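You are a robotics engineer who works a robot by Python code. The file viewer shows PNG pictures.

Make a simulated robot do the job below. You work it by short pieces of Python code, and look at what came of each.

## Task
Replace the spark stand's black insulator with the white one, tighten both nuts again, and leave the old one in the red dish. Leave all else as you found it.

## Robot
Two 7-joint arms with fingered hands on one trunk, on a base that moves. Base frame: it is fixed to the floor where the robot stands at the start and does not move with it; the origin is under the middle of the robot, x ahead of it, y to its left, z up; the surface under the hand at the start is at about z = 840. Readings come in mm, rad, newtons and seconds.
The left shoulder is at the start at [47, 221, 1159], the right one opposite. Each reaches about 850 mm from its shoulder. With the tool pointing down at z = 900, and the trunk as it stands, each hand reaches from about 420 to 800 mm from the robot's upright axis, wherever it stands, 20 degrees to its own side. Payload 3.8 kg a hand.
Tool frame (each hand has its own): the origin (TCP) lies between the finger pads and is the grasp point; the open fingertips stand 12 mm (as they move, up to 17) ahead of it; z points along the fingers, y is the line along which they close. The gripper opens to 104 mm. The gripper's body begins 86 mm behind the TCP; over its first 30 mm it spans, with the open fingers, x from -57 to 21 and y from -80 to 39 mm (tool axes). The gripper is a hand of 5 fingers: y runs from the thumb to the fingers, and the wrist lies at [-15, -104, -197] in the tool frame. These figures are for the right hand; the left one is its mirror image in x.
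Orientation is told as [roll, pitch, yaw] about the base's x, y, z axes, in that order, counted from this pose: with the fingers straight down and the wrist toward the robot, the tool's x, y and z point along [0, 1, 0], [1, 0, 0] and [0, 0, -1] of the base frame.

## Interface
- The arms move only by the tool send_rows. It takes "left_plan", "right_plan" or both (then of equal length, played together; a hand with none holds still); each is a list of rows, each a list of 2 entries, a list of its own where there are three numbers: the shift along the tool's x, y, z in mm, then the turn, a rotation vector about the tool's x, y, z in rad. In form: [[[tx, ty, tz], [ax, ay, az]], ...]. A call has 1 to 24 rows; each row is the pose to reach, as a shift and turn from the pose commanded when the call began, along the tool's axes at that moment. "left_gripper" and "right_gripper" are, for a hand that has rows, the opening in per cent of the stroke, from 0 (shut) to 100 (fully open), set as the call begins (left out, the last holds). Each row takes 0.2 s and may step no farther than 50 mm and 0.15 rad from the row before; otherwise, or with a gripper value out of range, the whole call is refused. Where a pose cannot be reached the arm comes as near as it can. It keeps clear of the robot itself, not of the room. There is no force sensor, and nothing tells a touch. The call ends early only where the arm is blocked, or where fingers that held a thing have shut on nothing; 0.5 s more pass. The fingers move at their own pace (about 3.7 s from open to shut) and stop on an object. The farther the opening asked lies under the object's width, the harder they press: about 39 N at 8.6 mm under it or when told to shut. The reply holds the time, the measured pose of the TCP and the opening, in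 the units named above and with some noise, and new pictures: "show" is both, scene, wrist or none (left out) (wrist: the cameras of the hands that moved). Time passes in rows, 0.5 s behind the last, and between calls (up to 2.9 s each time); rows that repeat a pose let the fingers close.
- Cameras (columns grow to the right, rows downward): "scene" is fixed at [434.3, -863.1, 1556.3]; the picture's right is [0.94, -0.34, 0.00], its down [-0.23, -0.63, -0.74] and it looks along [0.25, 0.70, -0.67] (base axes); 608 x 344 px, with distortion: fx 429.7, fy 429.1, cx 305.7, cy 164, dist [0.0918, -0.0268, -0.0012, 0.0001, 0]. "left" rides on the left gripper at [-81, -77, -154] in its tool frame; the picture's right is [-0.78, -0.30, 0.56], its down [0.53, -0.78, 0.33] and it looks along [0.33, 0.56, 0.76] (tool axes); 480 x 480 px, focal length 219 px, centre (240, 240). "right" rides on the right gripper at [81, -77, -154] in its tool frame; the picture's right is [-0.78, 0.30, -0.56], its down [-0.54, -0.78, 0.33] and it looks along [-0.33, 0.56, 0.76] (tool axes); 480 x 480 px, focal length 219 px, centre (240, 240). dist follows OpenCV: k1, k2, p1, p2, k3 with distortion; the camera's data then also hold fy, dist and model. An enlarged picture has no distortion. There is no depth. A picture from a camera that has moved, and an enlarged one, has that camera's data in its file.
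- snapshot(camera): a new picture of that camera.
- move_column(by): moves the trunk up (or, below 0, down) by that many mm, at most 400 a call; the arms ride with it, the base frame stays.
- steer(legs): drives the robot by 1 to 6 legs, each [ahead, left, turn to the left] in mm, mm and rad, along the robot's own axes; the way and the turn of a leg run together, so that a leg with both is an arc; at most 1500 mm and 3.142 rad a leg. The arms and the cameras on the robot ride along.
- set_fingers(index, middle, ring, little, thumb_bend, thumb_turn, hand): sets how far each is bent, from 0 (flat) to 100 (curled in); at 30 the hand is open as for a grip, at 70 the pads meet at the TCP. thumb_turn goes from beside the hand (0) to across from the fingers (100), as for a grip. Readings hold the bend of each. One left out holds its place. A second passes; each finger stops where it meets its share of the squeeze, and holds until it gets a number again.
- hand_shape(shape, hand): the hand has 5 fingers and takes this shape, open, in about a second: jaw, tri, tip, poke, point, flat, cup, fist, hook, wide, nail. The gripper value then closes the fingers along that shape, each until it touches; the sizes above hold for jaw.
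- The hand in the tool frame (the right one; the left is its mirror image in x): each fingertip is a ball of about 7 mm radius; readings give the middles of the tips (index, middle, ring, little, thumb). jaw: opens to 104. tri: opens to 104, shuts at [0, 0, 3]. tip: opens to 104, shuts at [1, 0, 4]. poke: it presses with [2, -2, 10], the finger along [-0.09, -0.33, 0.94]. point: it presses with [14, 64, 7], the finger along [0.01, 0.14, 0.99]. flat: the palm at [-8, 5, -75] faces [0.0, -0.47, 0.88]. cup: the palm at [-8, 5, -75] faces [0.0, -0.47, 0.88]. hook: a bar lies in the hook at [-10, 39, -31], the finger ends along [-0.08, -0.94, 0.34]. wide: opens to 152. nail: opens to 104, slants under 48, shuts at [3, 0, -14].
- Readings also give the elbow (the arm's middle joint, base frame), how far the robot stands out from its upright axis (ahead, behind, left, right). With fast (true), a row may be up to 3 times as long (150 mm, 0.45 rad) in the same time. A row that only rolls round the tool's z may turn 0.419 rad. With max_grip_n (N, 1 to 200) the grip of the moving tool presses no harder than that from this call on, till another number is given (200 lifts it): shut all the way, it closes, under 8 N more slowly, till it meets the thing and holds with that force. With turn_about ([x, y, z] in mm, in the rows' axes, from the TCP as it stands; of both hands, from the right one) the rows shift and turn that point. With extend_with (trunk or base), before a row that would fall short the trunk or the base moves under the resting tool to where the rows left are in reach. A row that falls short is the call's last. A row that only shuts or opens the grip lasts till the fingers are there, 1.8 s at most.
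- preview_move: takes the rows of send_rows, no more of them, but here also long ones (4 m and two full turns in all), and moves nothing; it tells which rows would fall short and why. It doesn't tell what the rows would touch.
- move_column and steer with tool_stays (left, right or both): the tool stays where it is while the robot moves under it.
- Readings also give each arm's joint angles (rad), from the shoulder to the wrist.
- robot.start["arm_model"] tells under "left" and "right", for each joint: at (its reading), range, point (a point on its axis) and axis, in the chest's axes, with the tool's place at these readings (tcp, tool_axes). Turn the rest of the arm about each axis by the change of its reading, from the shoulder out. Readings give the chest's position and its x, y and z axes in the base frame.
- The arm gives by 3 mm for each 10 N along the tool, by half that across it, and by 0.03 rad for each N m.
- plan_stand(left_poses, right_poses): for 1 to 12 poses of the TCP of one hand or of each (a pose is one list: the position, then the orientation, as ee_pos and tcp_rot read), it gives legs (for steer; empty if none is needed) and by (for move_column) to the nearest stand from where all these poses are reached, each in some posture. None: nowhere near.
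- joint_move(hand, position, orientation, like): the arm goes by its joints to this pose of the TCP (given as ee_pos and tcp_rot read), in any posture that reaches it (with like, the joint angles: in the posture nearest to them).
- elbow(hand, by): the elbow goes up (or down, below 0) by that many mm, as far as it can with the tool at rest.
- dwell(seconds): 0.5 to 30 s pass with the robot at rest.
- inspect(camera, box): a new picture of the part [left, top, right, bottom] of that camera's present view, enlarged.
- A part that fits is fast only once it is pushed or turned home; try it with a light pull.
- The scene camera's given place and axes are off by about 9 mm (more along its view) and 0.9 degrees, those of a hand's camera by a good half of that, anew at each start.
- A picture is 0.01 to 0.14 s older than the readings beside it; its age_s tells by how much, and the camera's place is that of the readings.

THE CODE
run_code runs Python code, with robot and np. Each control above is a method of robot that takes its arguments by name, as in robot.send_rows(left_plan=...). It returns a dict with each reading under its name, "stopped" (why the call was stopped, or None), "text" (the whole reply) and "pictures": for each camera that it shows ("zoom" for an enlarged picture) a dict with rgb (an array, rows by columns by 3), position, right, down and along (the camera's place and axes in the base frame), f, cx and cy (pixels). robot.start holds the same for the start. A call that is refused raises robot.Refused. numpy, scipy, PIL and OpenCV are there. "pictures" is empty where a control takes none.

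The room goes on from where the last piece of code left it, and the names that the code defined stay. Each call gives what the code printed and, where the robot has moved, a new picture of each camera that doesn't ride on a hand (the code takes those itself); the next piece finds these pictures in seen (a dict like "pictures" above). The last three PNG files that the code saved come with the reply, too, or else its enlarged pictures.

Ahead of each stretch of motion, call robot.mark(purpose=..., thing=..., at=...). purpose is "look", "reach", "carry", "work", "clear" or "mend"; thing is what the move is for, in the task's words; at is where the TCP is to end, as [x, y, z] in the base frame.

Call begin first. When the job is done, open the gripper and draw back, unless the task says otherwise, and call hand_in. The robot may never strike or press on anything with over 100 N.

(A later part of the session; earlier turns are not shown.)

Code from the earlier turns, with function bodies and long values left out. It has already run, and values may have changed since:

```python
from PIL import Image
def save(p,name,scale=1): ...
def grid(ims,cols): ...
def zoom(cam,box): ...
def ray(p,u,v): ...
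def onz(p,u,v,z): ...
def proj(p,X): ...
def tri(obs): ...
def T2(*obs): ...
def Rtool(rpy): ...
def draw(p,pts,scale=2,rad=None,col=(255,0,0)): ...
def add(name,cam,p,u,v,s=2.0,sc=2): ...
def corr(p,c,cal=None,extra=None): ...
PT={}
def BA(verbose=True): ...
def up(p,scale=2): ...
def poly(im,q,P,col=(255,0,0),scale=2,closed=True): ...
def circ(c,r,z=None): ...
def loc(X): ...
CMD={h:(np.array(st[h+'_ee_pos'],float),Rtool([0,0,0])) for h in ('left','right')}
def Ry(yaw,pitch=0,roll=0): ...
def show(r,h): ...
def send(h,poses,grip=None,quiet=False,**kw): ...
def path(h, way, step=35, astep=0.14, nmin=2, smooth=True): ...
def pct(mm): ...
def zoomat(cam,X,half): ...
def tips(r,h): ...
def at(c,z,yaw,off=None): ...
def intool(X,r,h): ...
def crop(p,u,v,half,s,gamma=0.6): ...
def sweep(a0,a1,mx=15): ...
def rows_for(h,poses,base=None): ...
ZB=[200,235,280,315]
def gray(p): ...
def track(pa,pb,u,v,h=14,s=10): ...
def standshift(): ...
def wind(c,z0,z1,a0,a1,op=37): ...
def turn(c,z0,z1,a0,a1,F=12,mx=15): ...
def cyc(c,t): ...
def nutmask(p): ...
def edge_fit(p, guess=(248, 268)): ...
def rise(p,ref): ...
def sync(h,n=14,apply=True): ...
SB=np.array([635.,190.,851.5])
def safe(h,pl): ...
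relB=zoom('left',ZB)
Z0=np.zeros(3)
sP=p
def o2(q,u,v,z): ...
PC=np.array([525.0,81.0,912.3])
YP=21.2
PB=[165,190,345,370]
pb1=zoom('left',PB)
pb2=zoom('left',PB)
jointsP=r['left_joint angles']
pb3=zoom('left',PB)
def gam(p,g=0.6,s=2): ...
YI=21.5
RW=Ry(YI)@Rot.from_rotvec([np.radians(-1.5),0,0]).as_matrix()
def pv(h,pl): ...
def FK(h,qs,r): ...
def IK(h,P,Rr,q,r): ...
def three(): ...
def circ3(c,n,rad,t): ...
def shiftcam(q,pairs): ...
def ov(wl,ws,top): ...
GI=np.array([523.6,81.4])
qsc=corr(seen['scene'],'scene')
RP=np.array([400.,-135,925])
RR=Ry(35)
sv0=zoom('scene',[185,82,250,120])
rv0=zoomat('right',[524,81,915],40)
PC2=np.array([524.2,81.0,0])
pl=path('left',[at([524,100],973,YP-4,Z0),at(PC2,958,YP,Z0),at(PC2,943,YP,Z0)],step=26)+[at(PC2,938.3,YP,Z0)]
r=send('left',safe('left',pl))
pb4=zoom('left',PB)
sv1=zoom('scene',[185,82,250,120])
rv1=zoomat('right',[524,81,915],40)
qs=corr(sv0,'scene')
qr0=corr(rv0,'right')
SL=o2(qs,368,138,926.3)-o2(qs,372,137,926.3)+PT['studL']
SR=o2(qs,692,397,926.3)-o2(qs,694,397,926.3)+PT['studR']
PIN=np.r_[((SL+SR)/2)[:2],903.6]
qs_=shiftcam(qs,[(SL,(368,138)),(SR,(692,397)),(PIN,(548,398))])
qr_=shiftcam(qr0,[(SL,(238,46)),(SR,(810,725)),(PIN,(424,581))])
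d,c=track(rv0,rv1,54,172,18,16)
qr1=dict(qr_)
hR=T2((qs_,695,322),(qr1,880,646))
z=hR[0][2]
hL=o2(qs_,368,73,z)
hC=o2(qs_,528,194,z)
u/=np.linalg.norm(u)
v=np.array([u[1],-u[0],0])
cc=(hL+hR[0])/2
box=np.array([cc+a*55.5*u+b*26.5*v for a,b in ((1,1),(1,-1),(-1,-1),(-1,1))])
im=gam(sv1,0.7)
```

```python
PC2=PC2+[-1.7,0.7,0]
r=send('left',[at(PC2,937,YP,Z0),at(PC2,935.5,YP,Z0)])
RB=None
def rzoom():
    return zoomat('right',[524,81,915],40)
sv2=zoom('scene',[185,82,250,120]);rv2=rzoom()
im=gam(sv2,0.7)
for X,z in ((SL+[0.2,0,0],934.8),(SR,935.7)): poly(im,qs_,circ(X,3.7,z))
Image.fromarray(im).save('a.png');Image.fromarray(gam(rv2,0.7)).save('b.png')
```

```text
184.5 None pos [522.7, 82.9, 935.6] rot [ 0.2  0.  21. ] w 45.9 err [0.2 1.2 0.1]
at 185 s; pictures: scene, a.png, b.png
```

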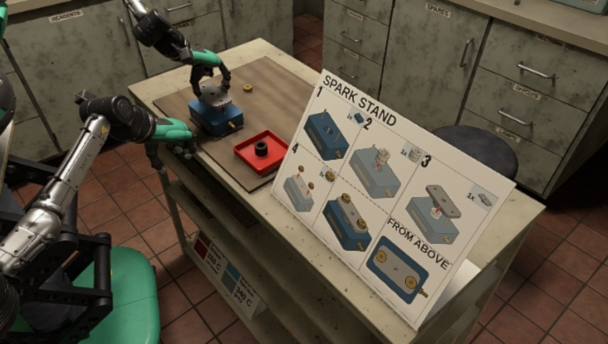

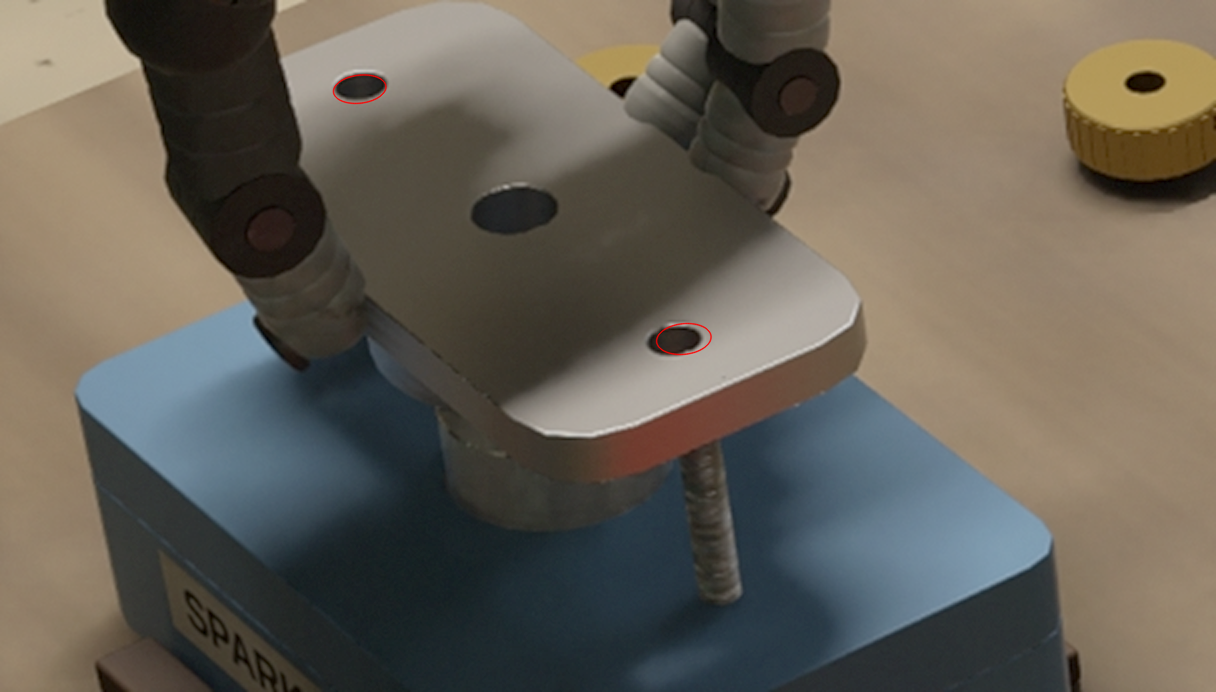

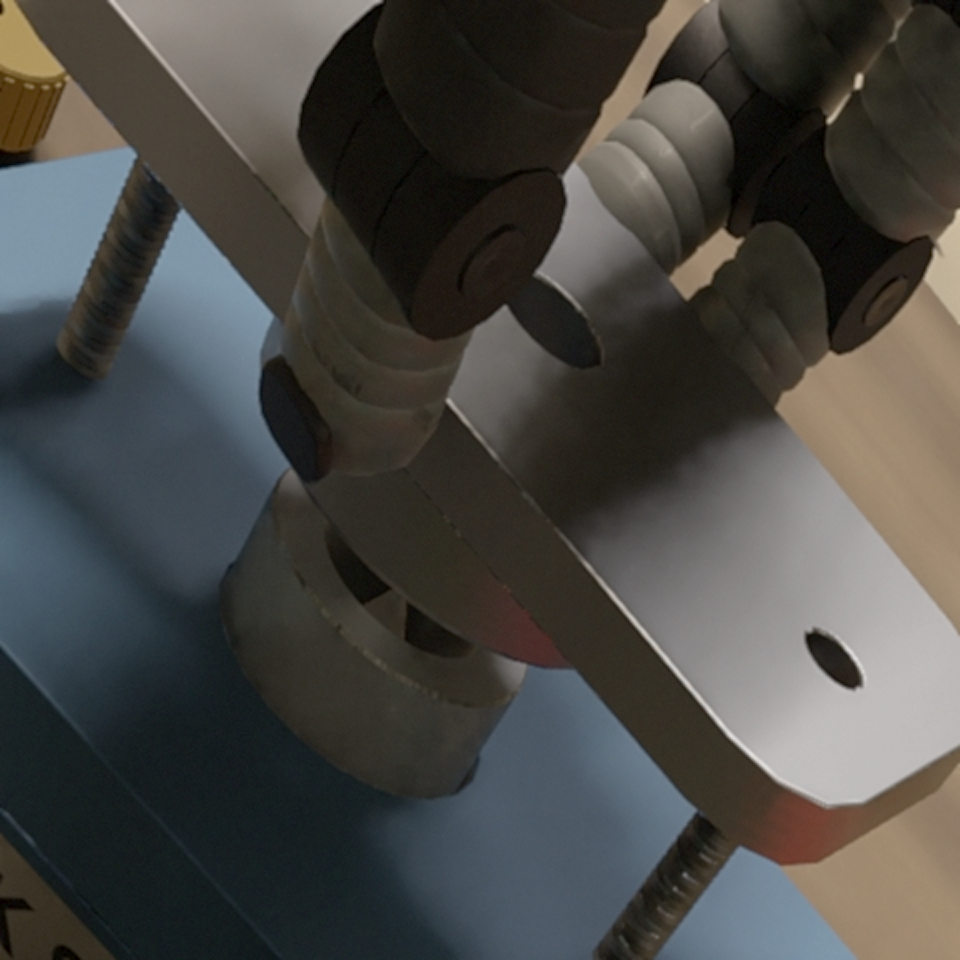

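```python
qr2=dict(qr1);qr2['cx']+=-10/2
hR2=T2((qs_,675,339),(qr2,834,658));print(hR2)
for z in (934.4,934.8,935.2,935.6):
    hL2=o2(qs_,360,85,z);print(hL2.round(2),np.linalg.norm(hL2-hR2[0]).round(2))
print(np.linalg.norm(SL-SR))
pb5=zoom('left',PB)
for p in (pb2,pb3,pb4,pb5): print(track(pb2,p,323,170,16,8),track(pb2,p,210,239,22,8))
```

```text
(array([538.2,  42.5, 936. ]), array([0.1, 0.1]))
[508.63 121.82 934.4 ] 84.67
[508.58 121.18 934.8 ] 84.08
[508.53 120.55 935.2 ] 83.5
[508.48 119.91 935.6 ] 82.92
83.87873111410475
(array([0., 0.]), 1.0) (array([0., 0.]), 1.0)
(array([0.  , 0.75]), 0.9605089426040649) (array([-0.25,  0.25]), 0.6802943348884583)
(array([ 0.25, -3.  ]), 0.9898405075073242) (array([ 2.  , -0.75]), 0.9665249586105347)
(array([-0.5,  0.5]), 0.9854297041893005) (array([0., 0.]), 0.9503813982009888)
at 185 s; pictures: 365_zoom.png
```

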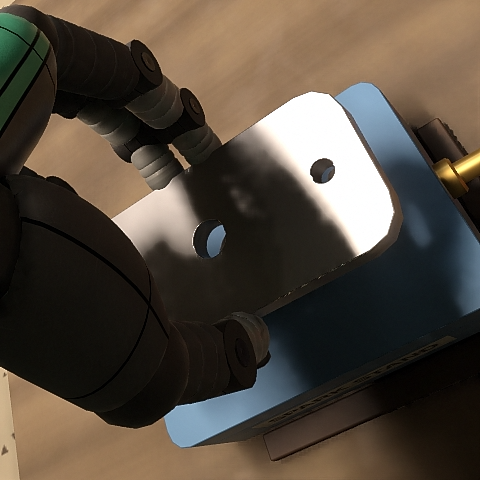

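```python
PC2=PC2+[0.5,-0.4,0];YP2=22.2
r=send('left',[at(PC2,z,YP2,Z0) for z in (935,934,932.5,931,929,927,925)])
sv3=zoom('scene',[185,82,250,120]);pb6=zoom('left',PB)
Image.fromarray(gam(sv3,0.7)).save('a.png');save(pb6,'b.png',2)
```

```text
186.3 None pos [523.3, 81.8, 925.1] rot [ 0.3  0.1 22.1] w 45.8 err [0.3 0.5 0.1]
at 186 s; pictures: scene, a.png, b.png
```

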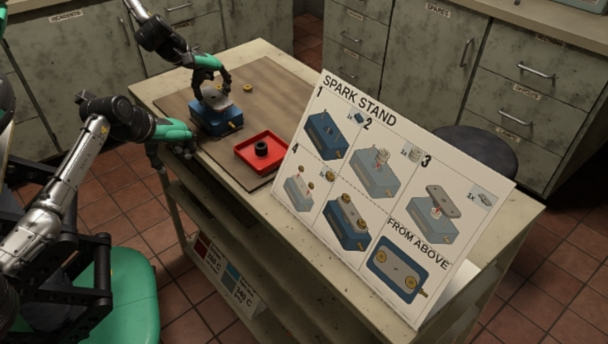

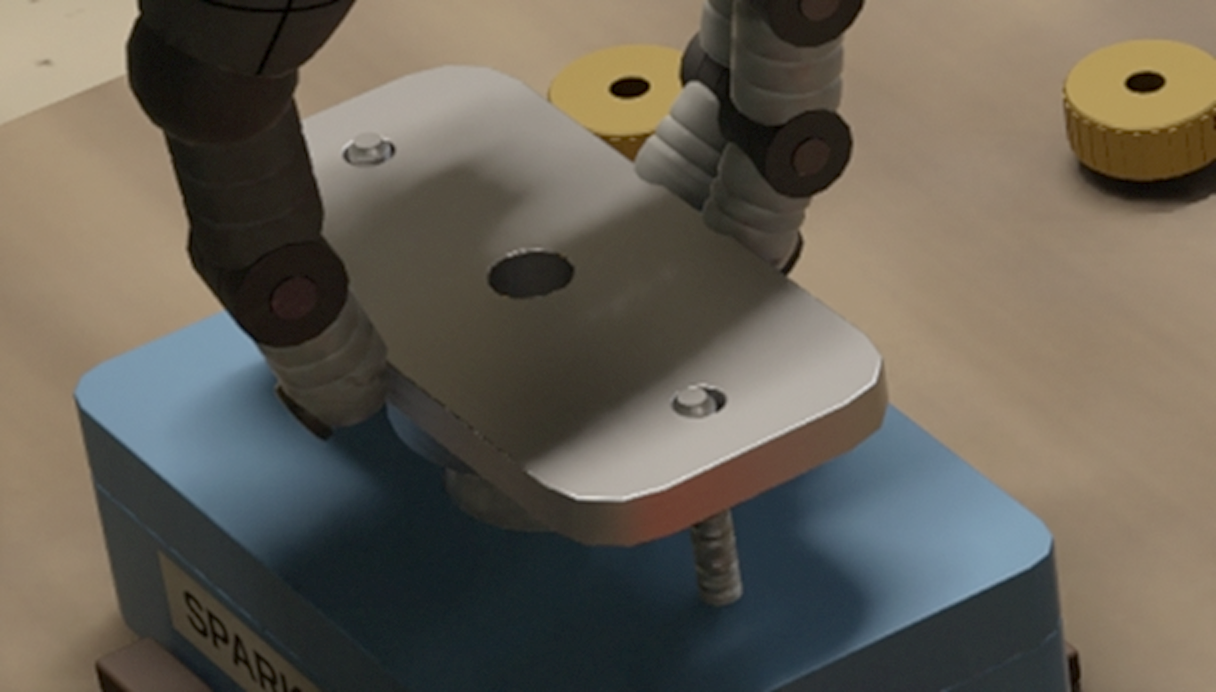

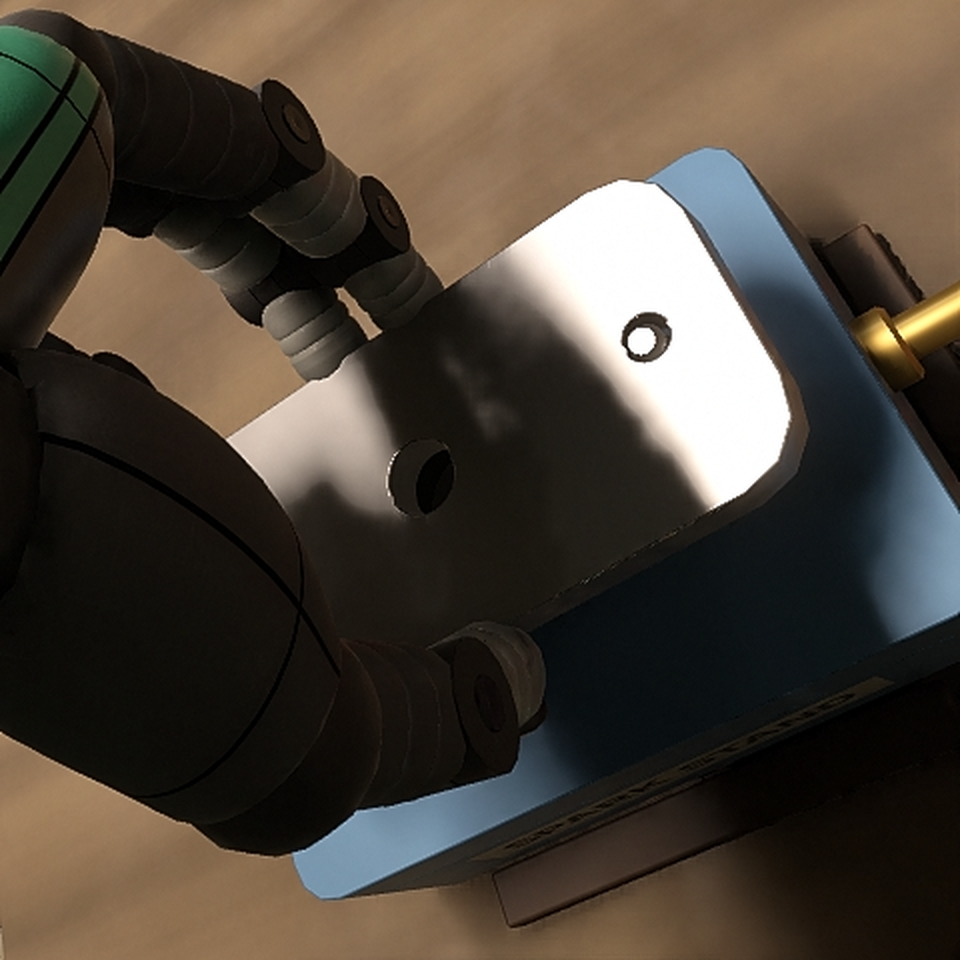

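```python
YP2=21.9;PC2=PC2+[-0.2,0,0]
r=send('left',[at(PC2,z,YP2,Z0) for z in (923,920.5,918,915.5,913.5,912)])
s3=zoom('scene',[180,80,260,140]);pb7=zoom('left',PB)
Image.fromarray(grid([gam(s3,0.7),gam(sP,0.7)],1)).save('a.png');Image.fromarray(grid([up(pb7),up(pb1)],2)).save('b.png')
```

```text
187.8 None pos [522.0, 80.3, 912.1] rot [ 0.3  0.1 21.9] w 45.8 err [-0.8 -1.   0.1]
at 188 s; pictures: scene, a.png, b.png
```

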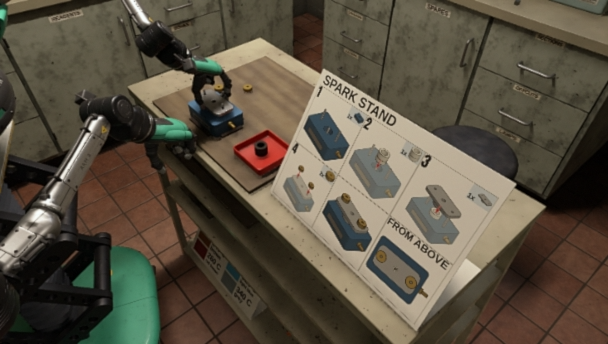

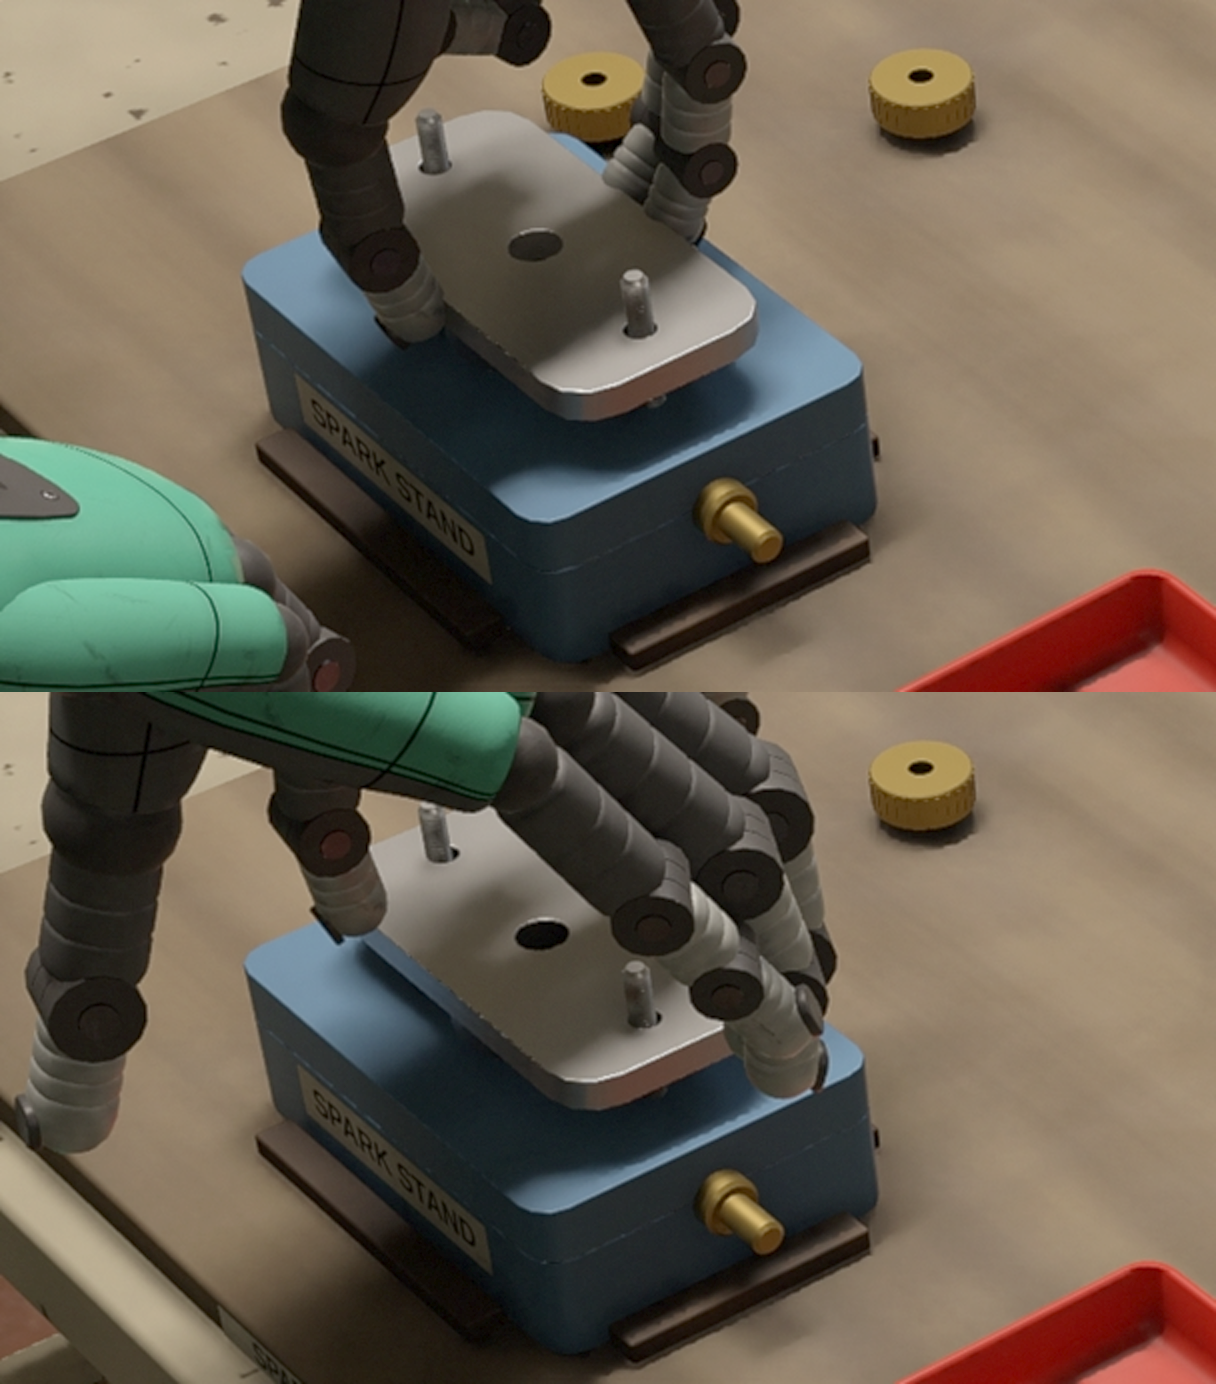

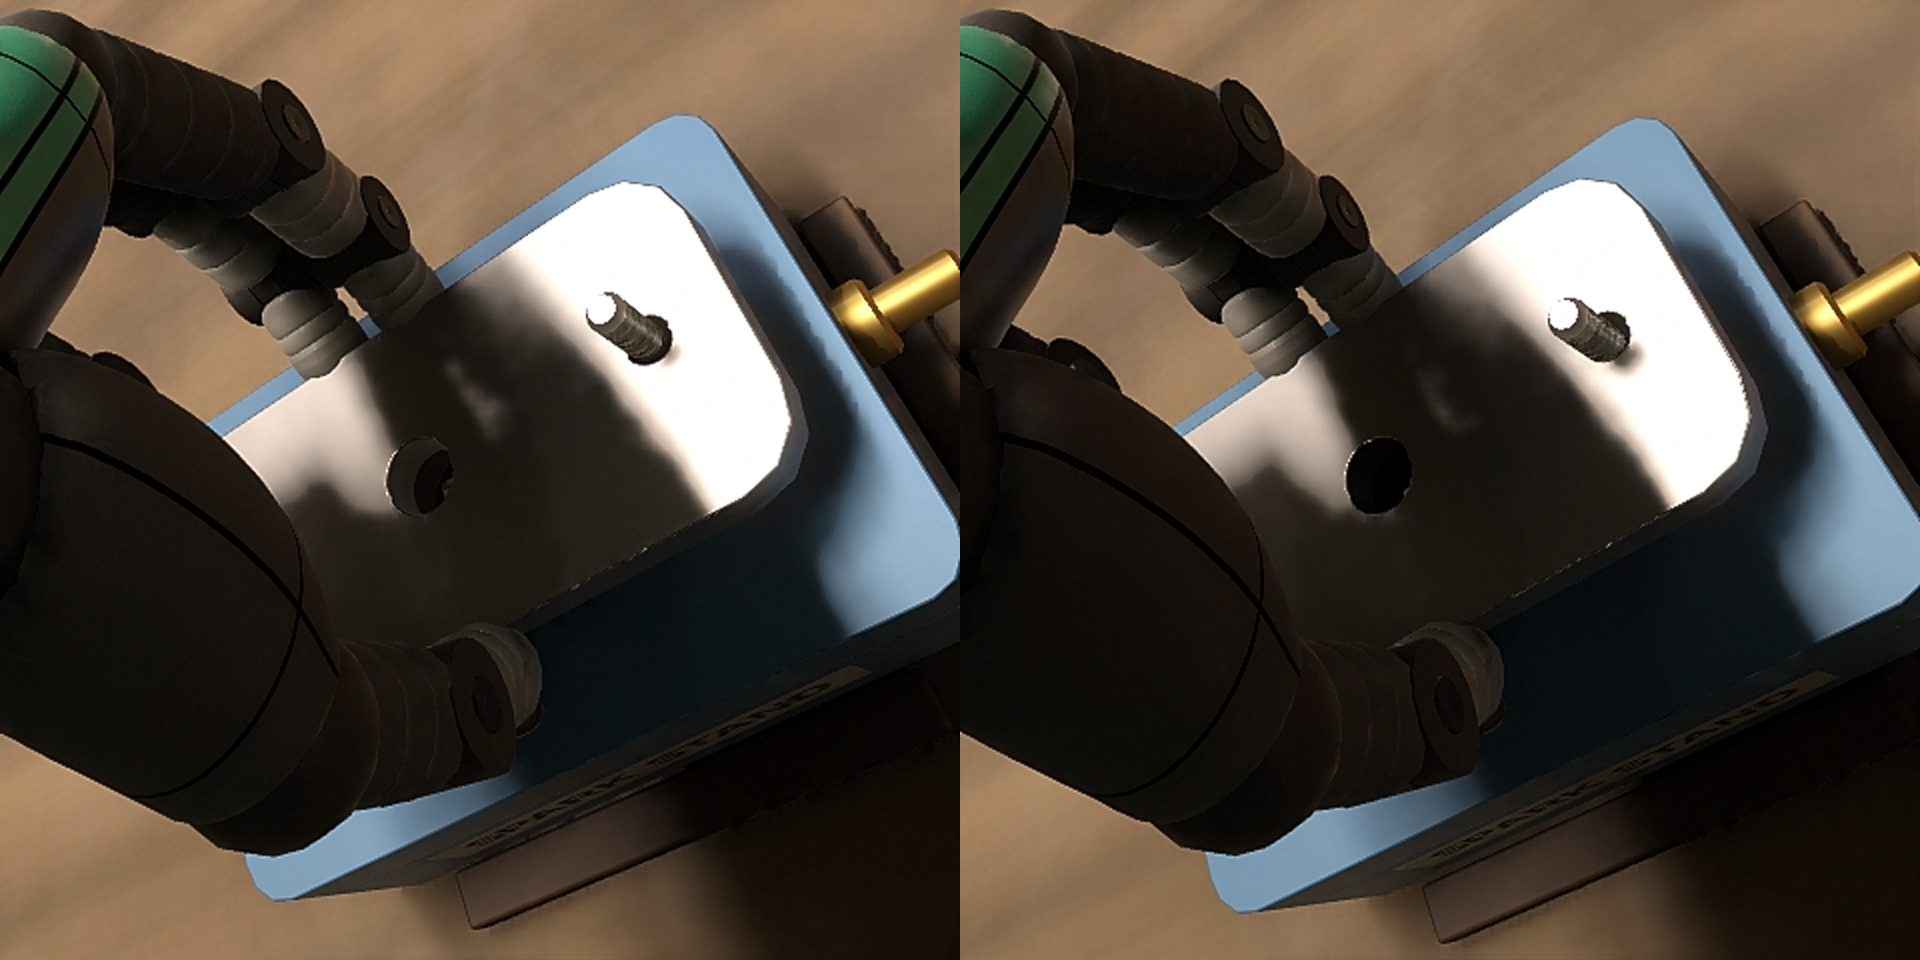

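```python
robot.mark(purpose='clear',thing='top plate',at=[523.,81.,945.])
r=send('left',[CMD['left']]+[at(PC2,z,YP2,Z0) for z in (918,930,944)],grip=pct(66))
pa2=zoomat('left',PC,75);save(pa2,'a.png',2);sv4=zoom('scene',[185,82,250,120])
robot.mark(purpose='reach',thing='right nut',at=[635.,190.,865.])
pl=path('left',[at([540,98],955,26,Z0),at([620,176],925,50),at(SB,895,55),at(SB,875,55)],step=30)+[at(SB,868,55),at(SB,865.3,55)]
r=send('left',safe('left',pl),grip=pct(42))
za=zoom('left',ZB);Image.fromarray(grid([gam(za,0.8),gam(relB,0.8)],2)).save('b.png')
sv5=zoom('scene',[185,82,250,120]);rv5=rzoom();Image.fromarray(grid([gam(sv5,0.8),gam(zoomat('scene',SB,20),0.7)],1)).save('c.png')
```

```text
190.0 None pos [521.8, 79.9, 942.9] rot [ 0.2  0.  22. ] w 67.0 err [-1.  -1.4 -1.1]
192.2 None pos [636.0, 190.6, 864.2] rot [ 0.1  0.2 54.9] w 40.7 err [ 0.4  1.  -1.1]
at 192 s; pictures: scene, a.png, b.png, c.png
```

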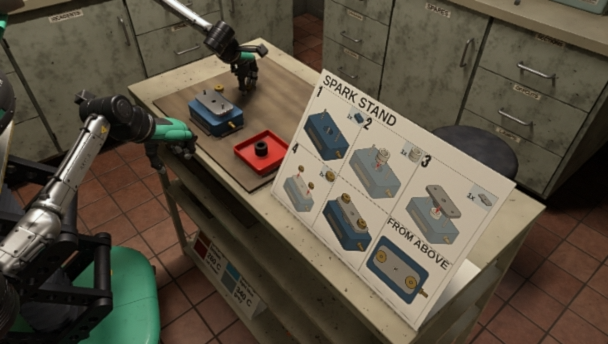

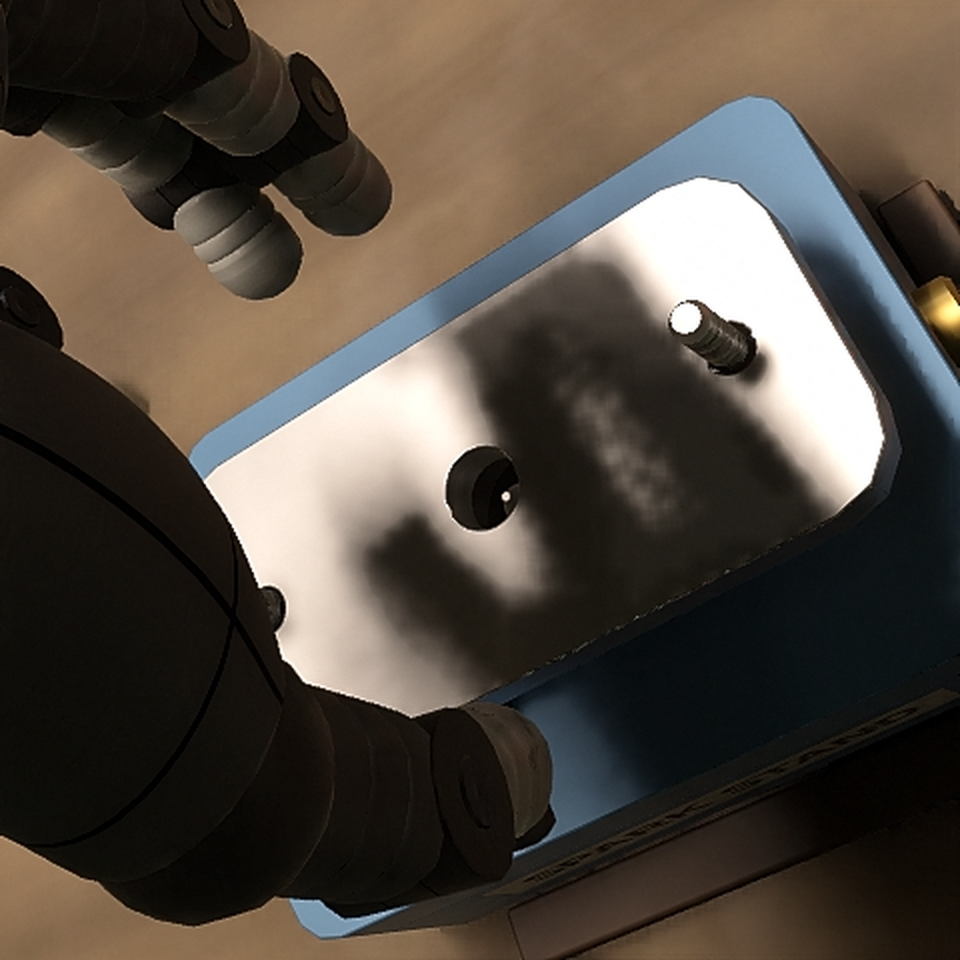

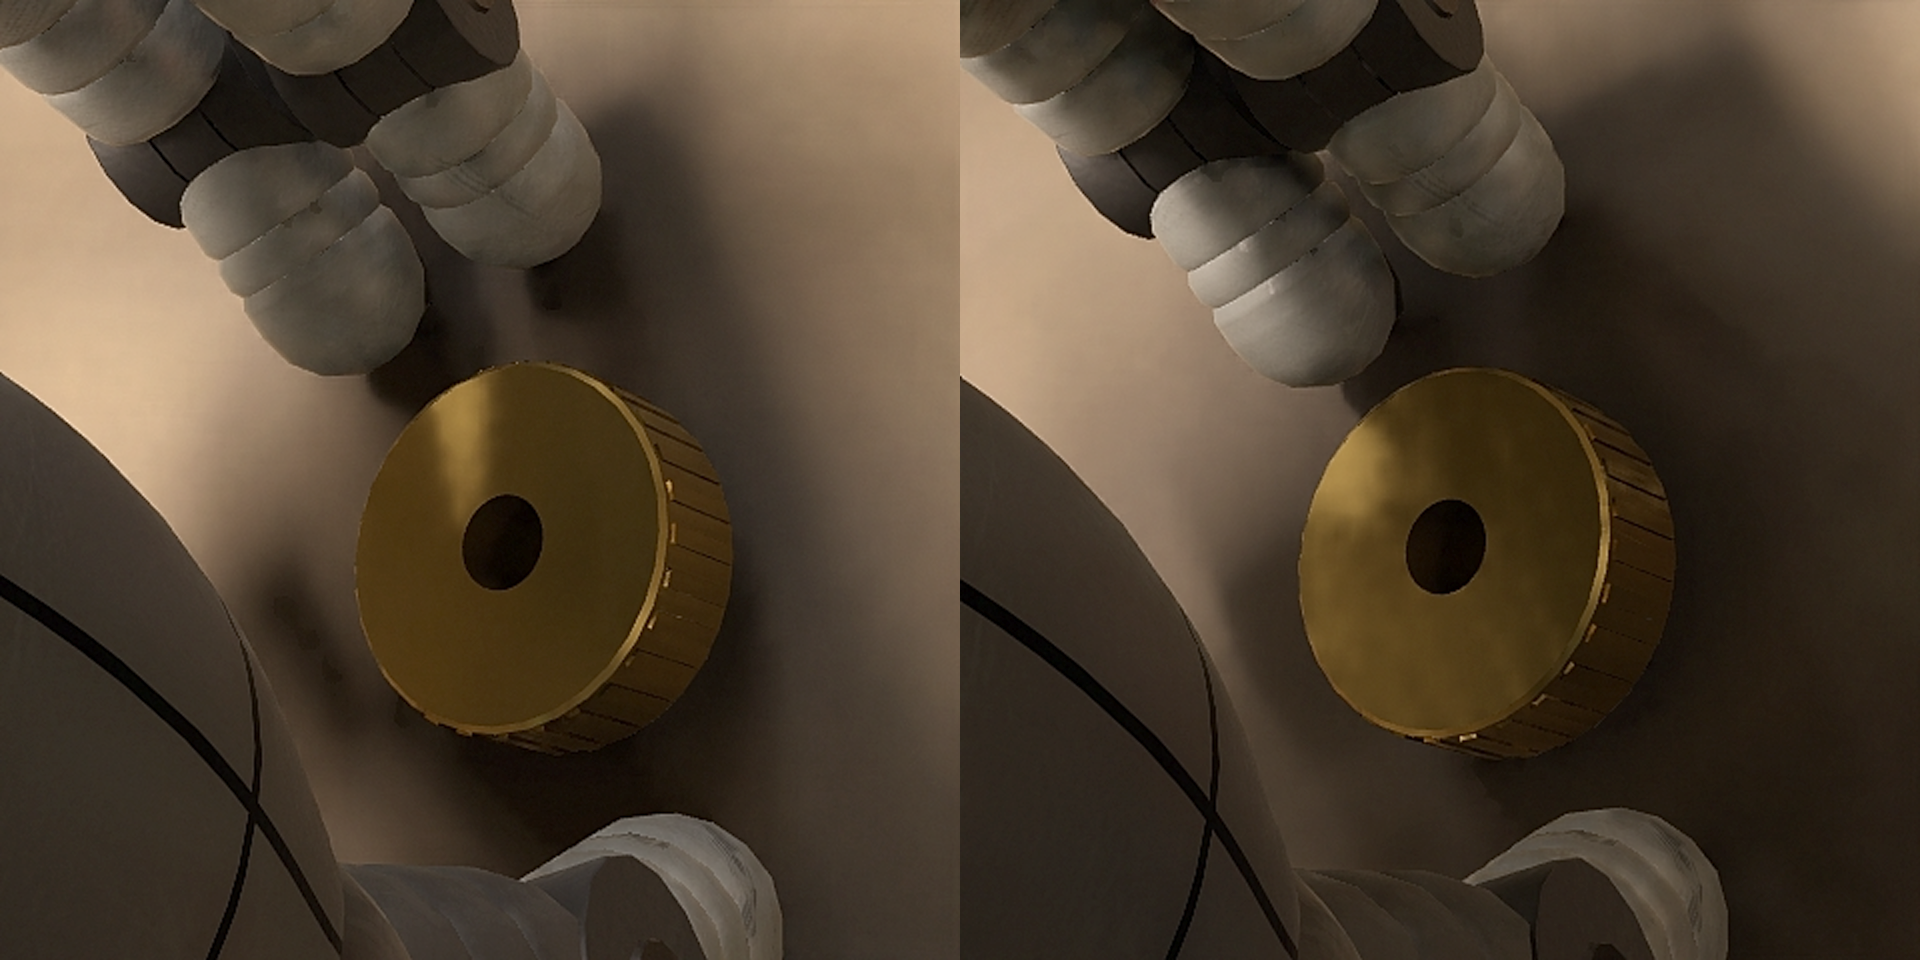

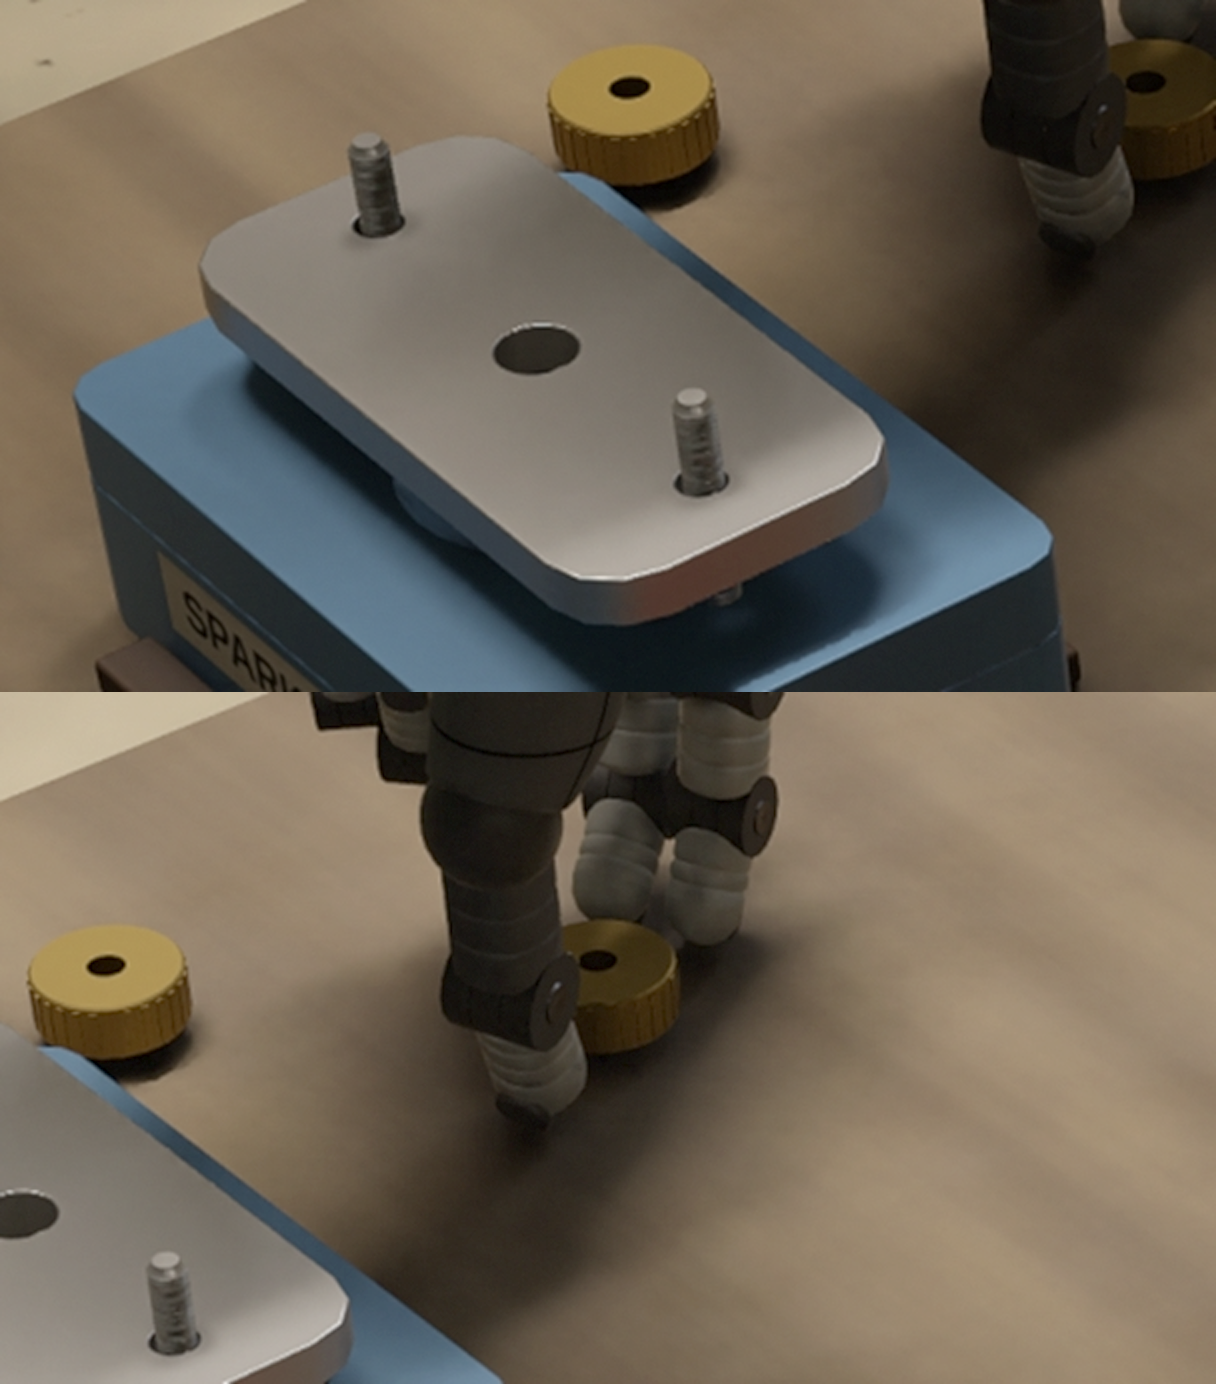

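```python
p0,Rr=CMD['left'];g=(p0+Rr@np.array([-1.0,-0.7,0]),Rr)
r=send('left',[g]*4,grip=pct(14),max_grip_n=12);print(r['left_fingertips'])
g0=zoom('left',ZB)
robot.mark(purpose='carry',thing='right nut',at=[539.3,42.3,930.])
NR=np.array([538.9,42.3,926.])
pl=path('left',[at(SB,890,57),at([590,110],950,80),at(NR+[3,5,0],955,98),at(NR,946,100)],step=28)+[at(NR,942.5,100)]
r=send('left',safe('left',pl));print(r['left_fingertips'],r['left_joint angles'])
g1=zoom('left',ZB);sv6=zoom('scene',[185,82,250,120]);rv6=zoomat('right',[539,42,925],40)
Image.fromarray(grid([gam(g0,0.8),gam(g1,0.8)],2)).save('a.png');Image.fromarray(gam(sv6,0.7)).save('b.png');Image.fromarray(gam(rv6,0.7)).save('c.png')
```

```text
193.5 None pos [636.4, 188.5, 865.0] rot [ 0.1  0.2 54.9] w 21.3 err [ 0.4  0.  -0.3]
[[-8.1, 17.1, 3.9], [9.1, 18.2, 3.6], [24.9, -6.8, -60.4], [36.6, -8.0, -67.4], [0.1, -15.7, 2.2]]
195.8 None pos [538.5, 40.7, 943.8] rot [-1.000e-01  2.000e-01  1.002e+02] w 19.9 err [-1.1 -1.7  1.3]
[[-7.5, 15.9, 4.9], [9.1, 18.2, 3.6], [25.0, -3.9, -65.8], [36.9, -5.1, -70.7], [0.4, -15.8, 3.2]] [1.871, -0.023, -1.925, 1.012, 1.642, -1.951, 2.695]
at 196 s; pictures: scene, a.png, b.png, c.png
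```

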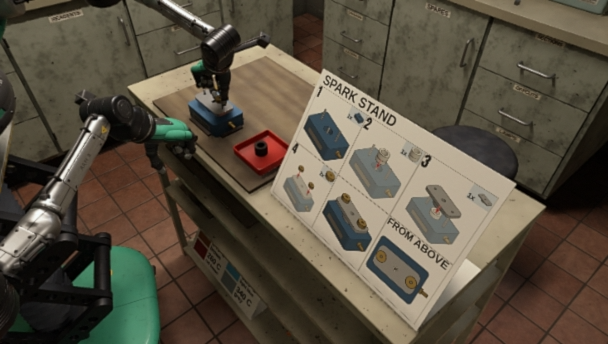

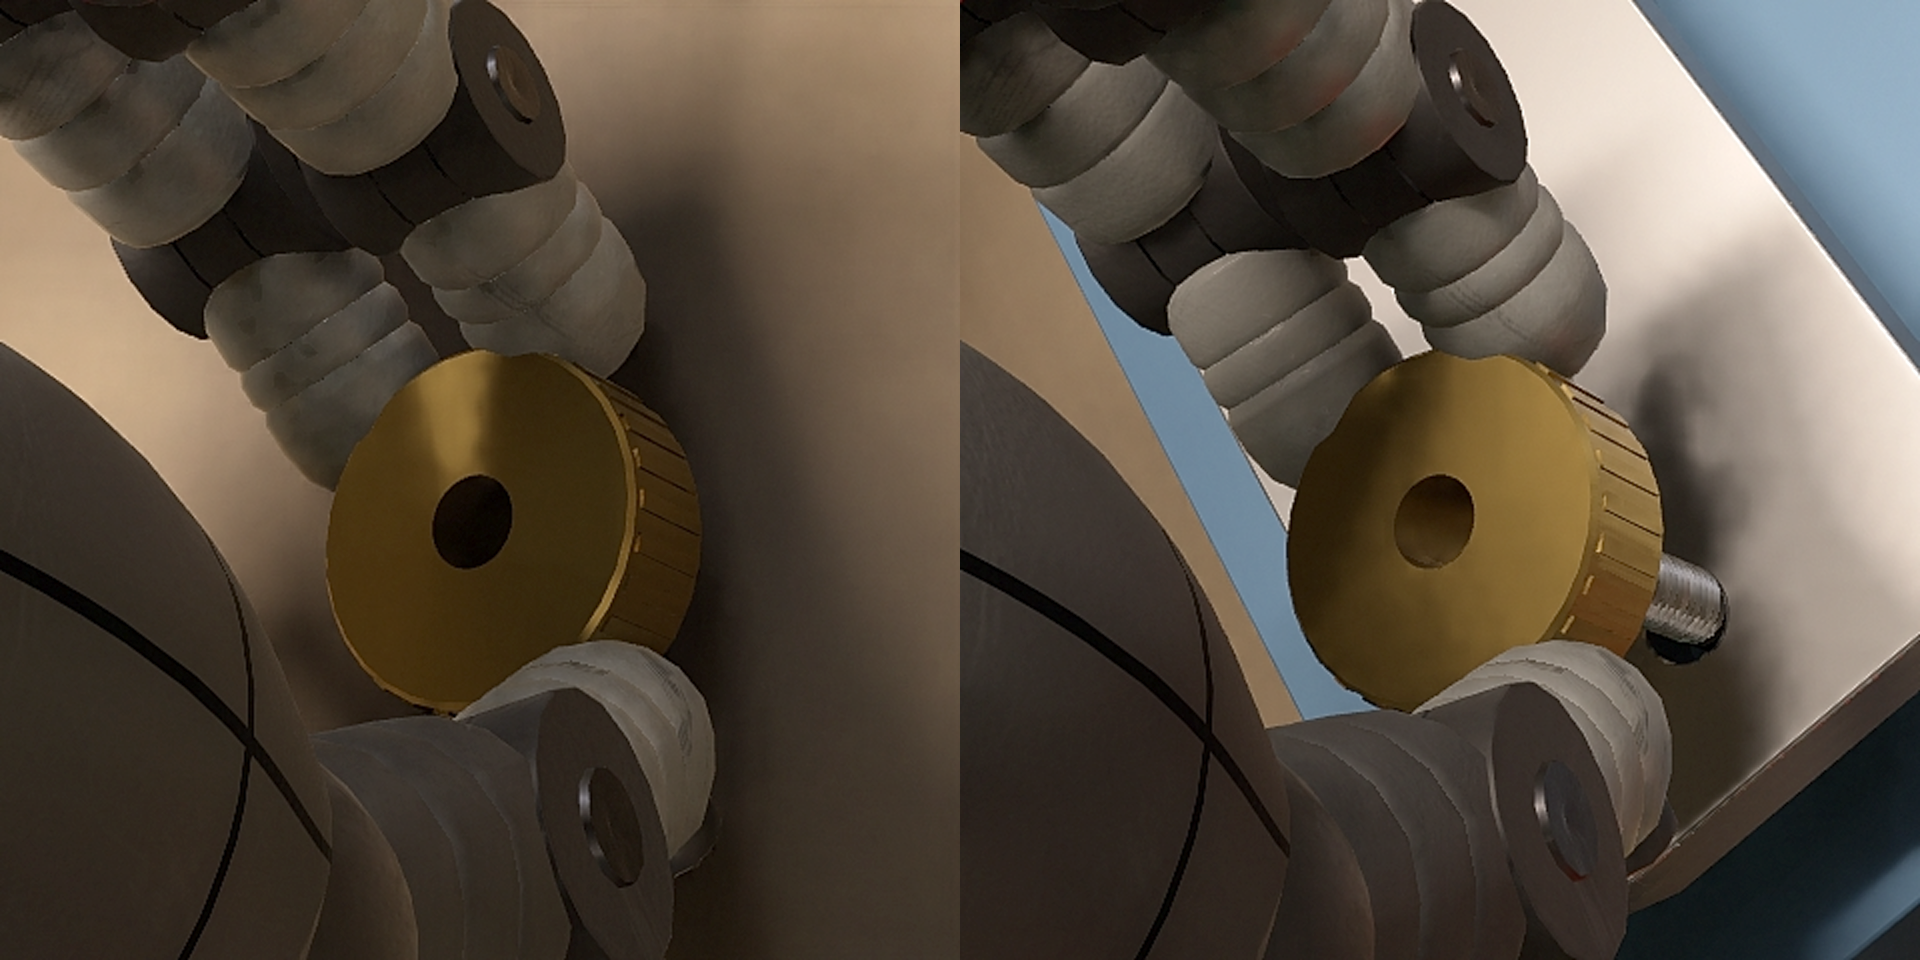

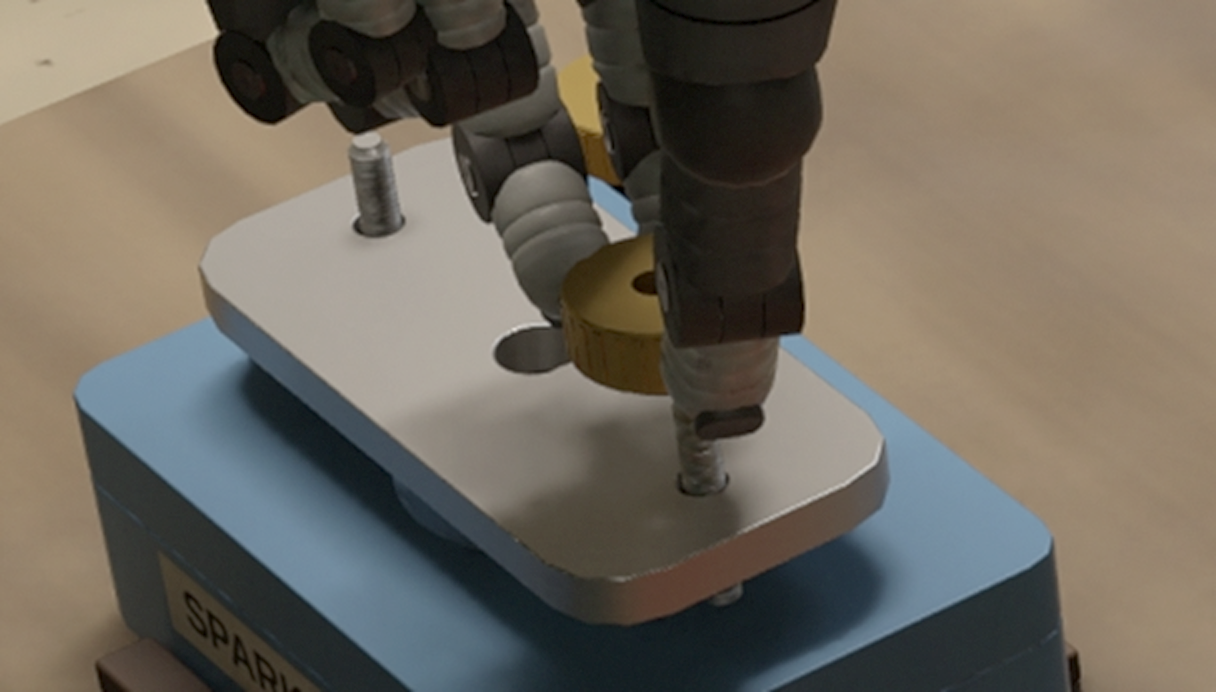

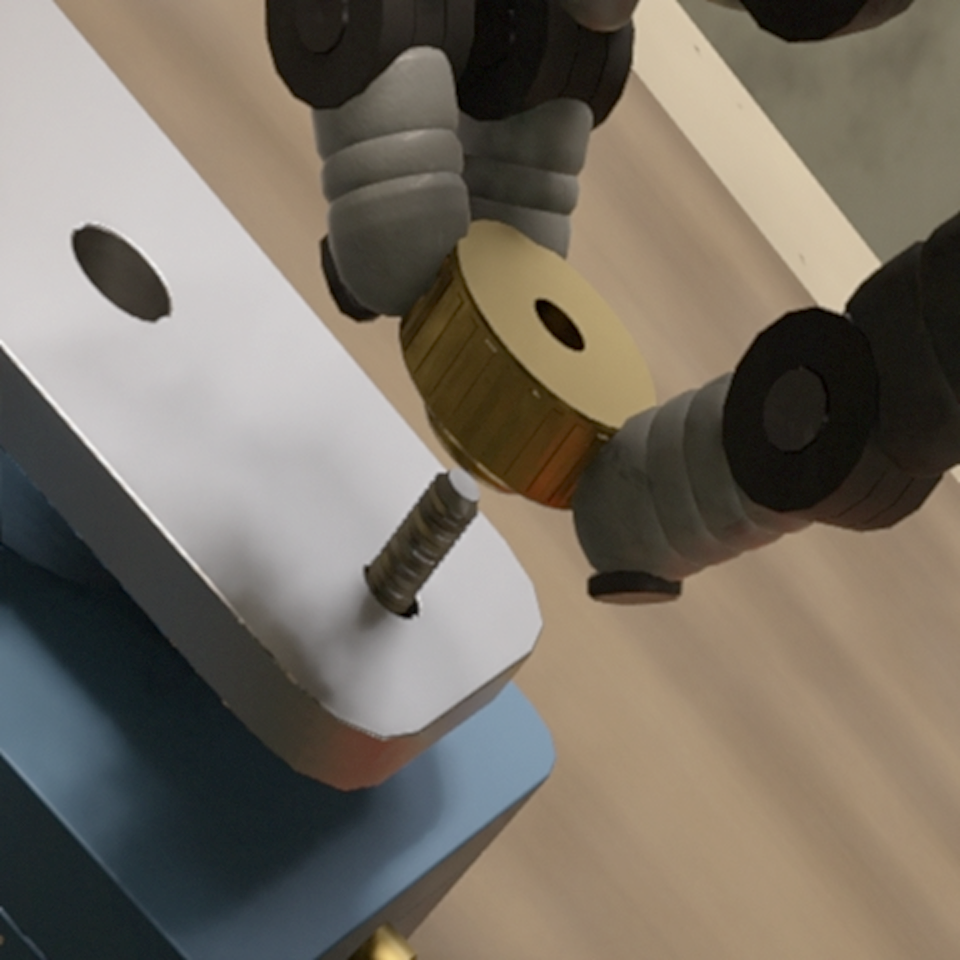

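```python
SR2=o2(qs_,691,397,926.2);print(SR2)
qr6=shiftcam(corr(rv6,'right'),[(SR2,(464,485))])
nt=T2((qs_,656,283),(qr6,560,324));print(nt)
def nutov(p,q,c,n=(0,0,1),g=0.7):
    im=gam(p,g);t=np.linspace(0,2*np.pi,72);n=np.array(n,float)/np.linalg.norm(n)
    for rad,dz,col in ((3.3,0,(255,0,0)),(12.3,0,(255,0,0)),(13,-10,(0,255,0)),(3.3,-13.3,(0,255,255))): poly(im,q,circ3(c+n*dz,n,rad,t),col)
    return im
ql=shiftcam(corr(g1,'left'),[(nt[0],(474,521))])
im=nutov(g1,ql,nt[0]);poly(im,ql,circ(SR2,3,912.7),(255,0,255));Image.fromarray(im[300:800,280:830]).resize((1100,1000),Image.LANCZOS).save('a.png')
Image.fromarray(nutov(rv6,qr6,nt[0])[180:650,300:750]).resize((900,940),Image.LANCZOS).save('b.png')
Image.fromarray(nutov(sv6,qs_,nt[0])[200:520,520:820]).resize((900,960),Image.LANCZOS).save('c.png')
```

```text
[539.17734932  42.11315641 926.2       ]
shift [-19.4  17. ] [array([0., 0.])]
(array([536.9,  42.9, 945.1]), array([0., 0.]))
shift [ 3.8 13.6] [array([0., 0.])]
at 196 s; pictures: a.png, b.png, c.png
```

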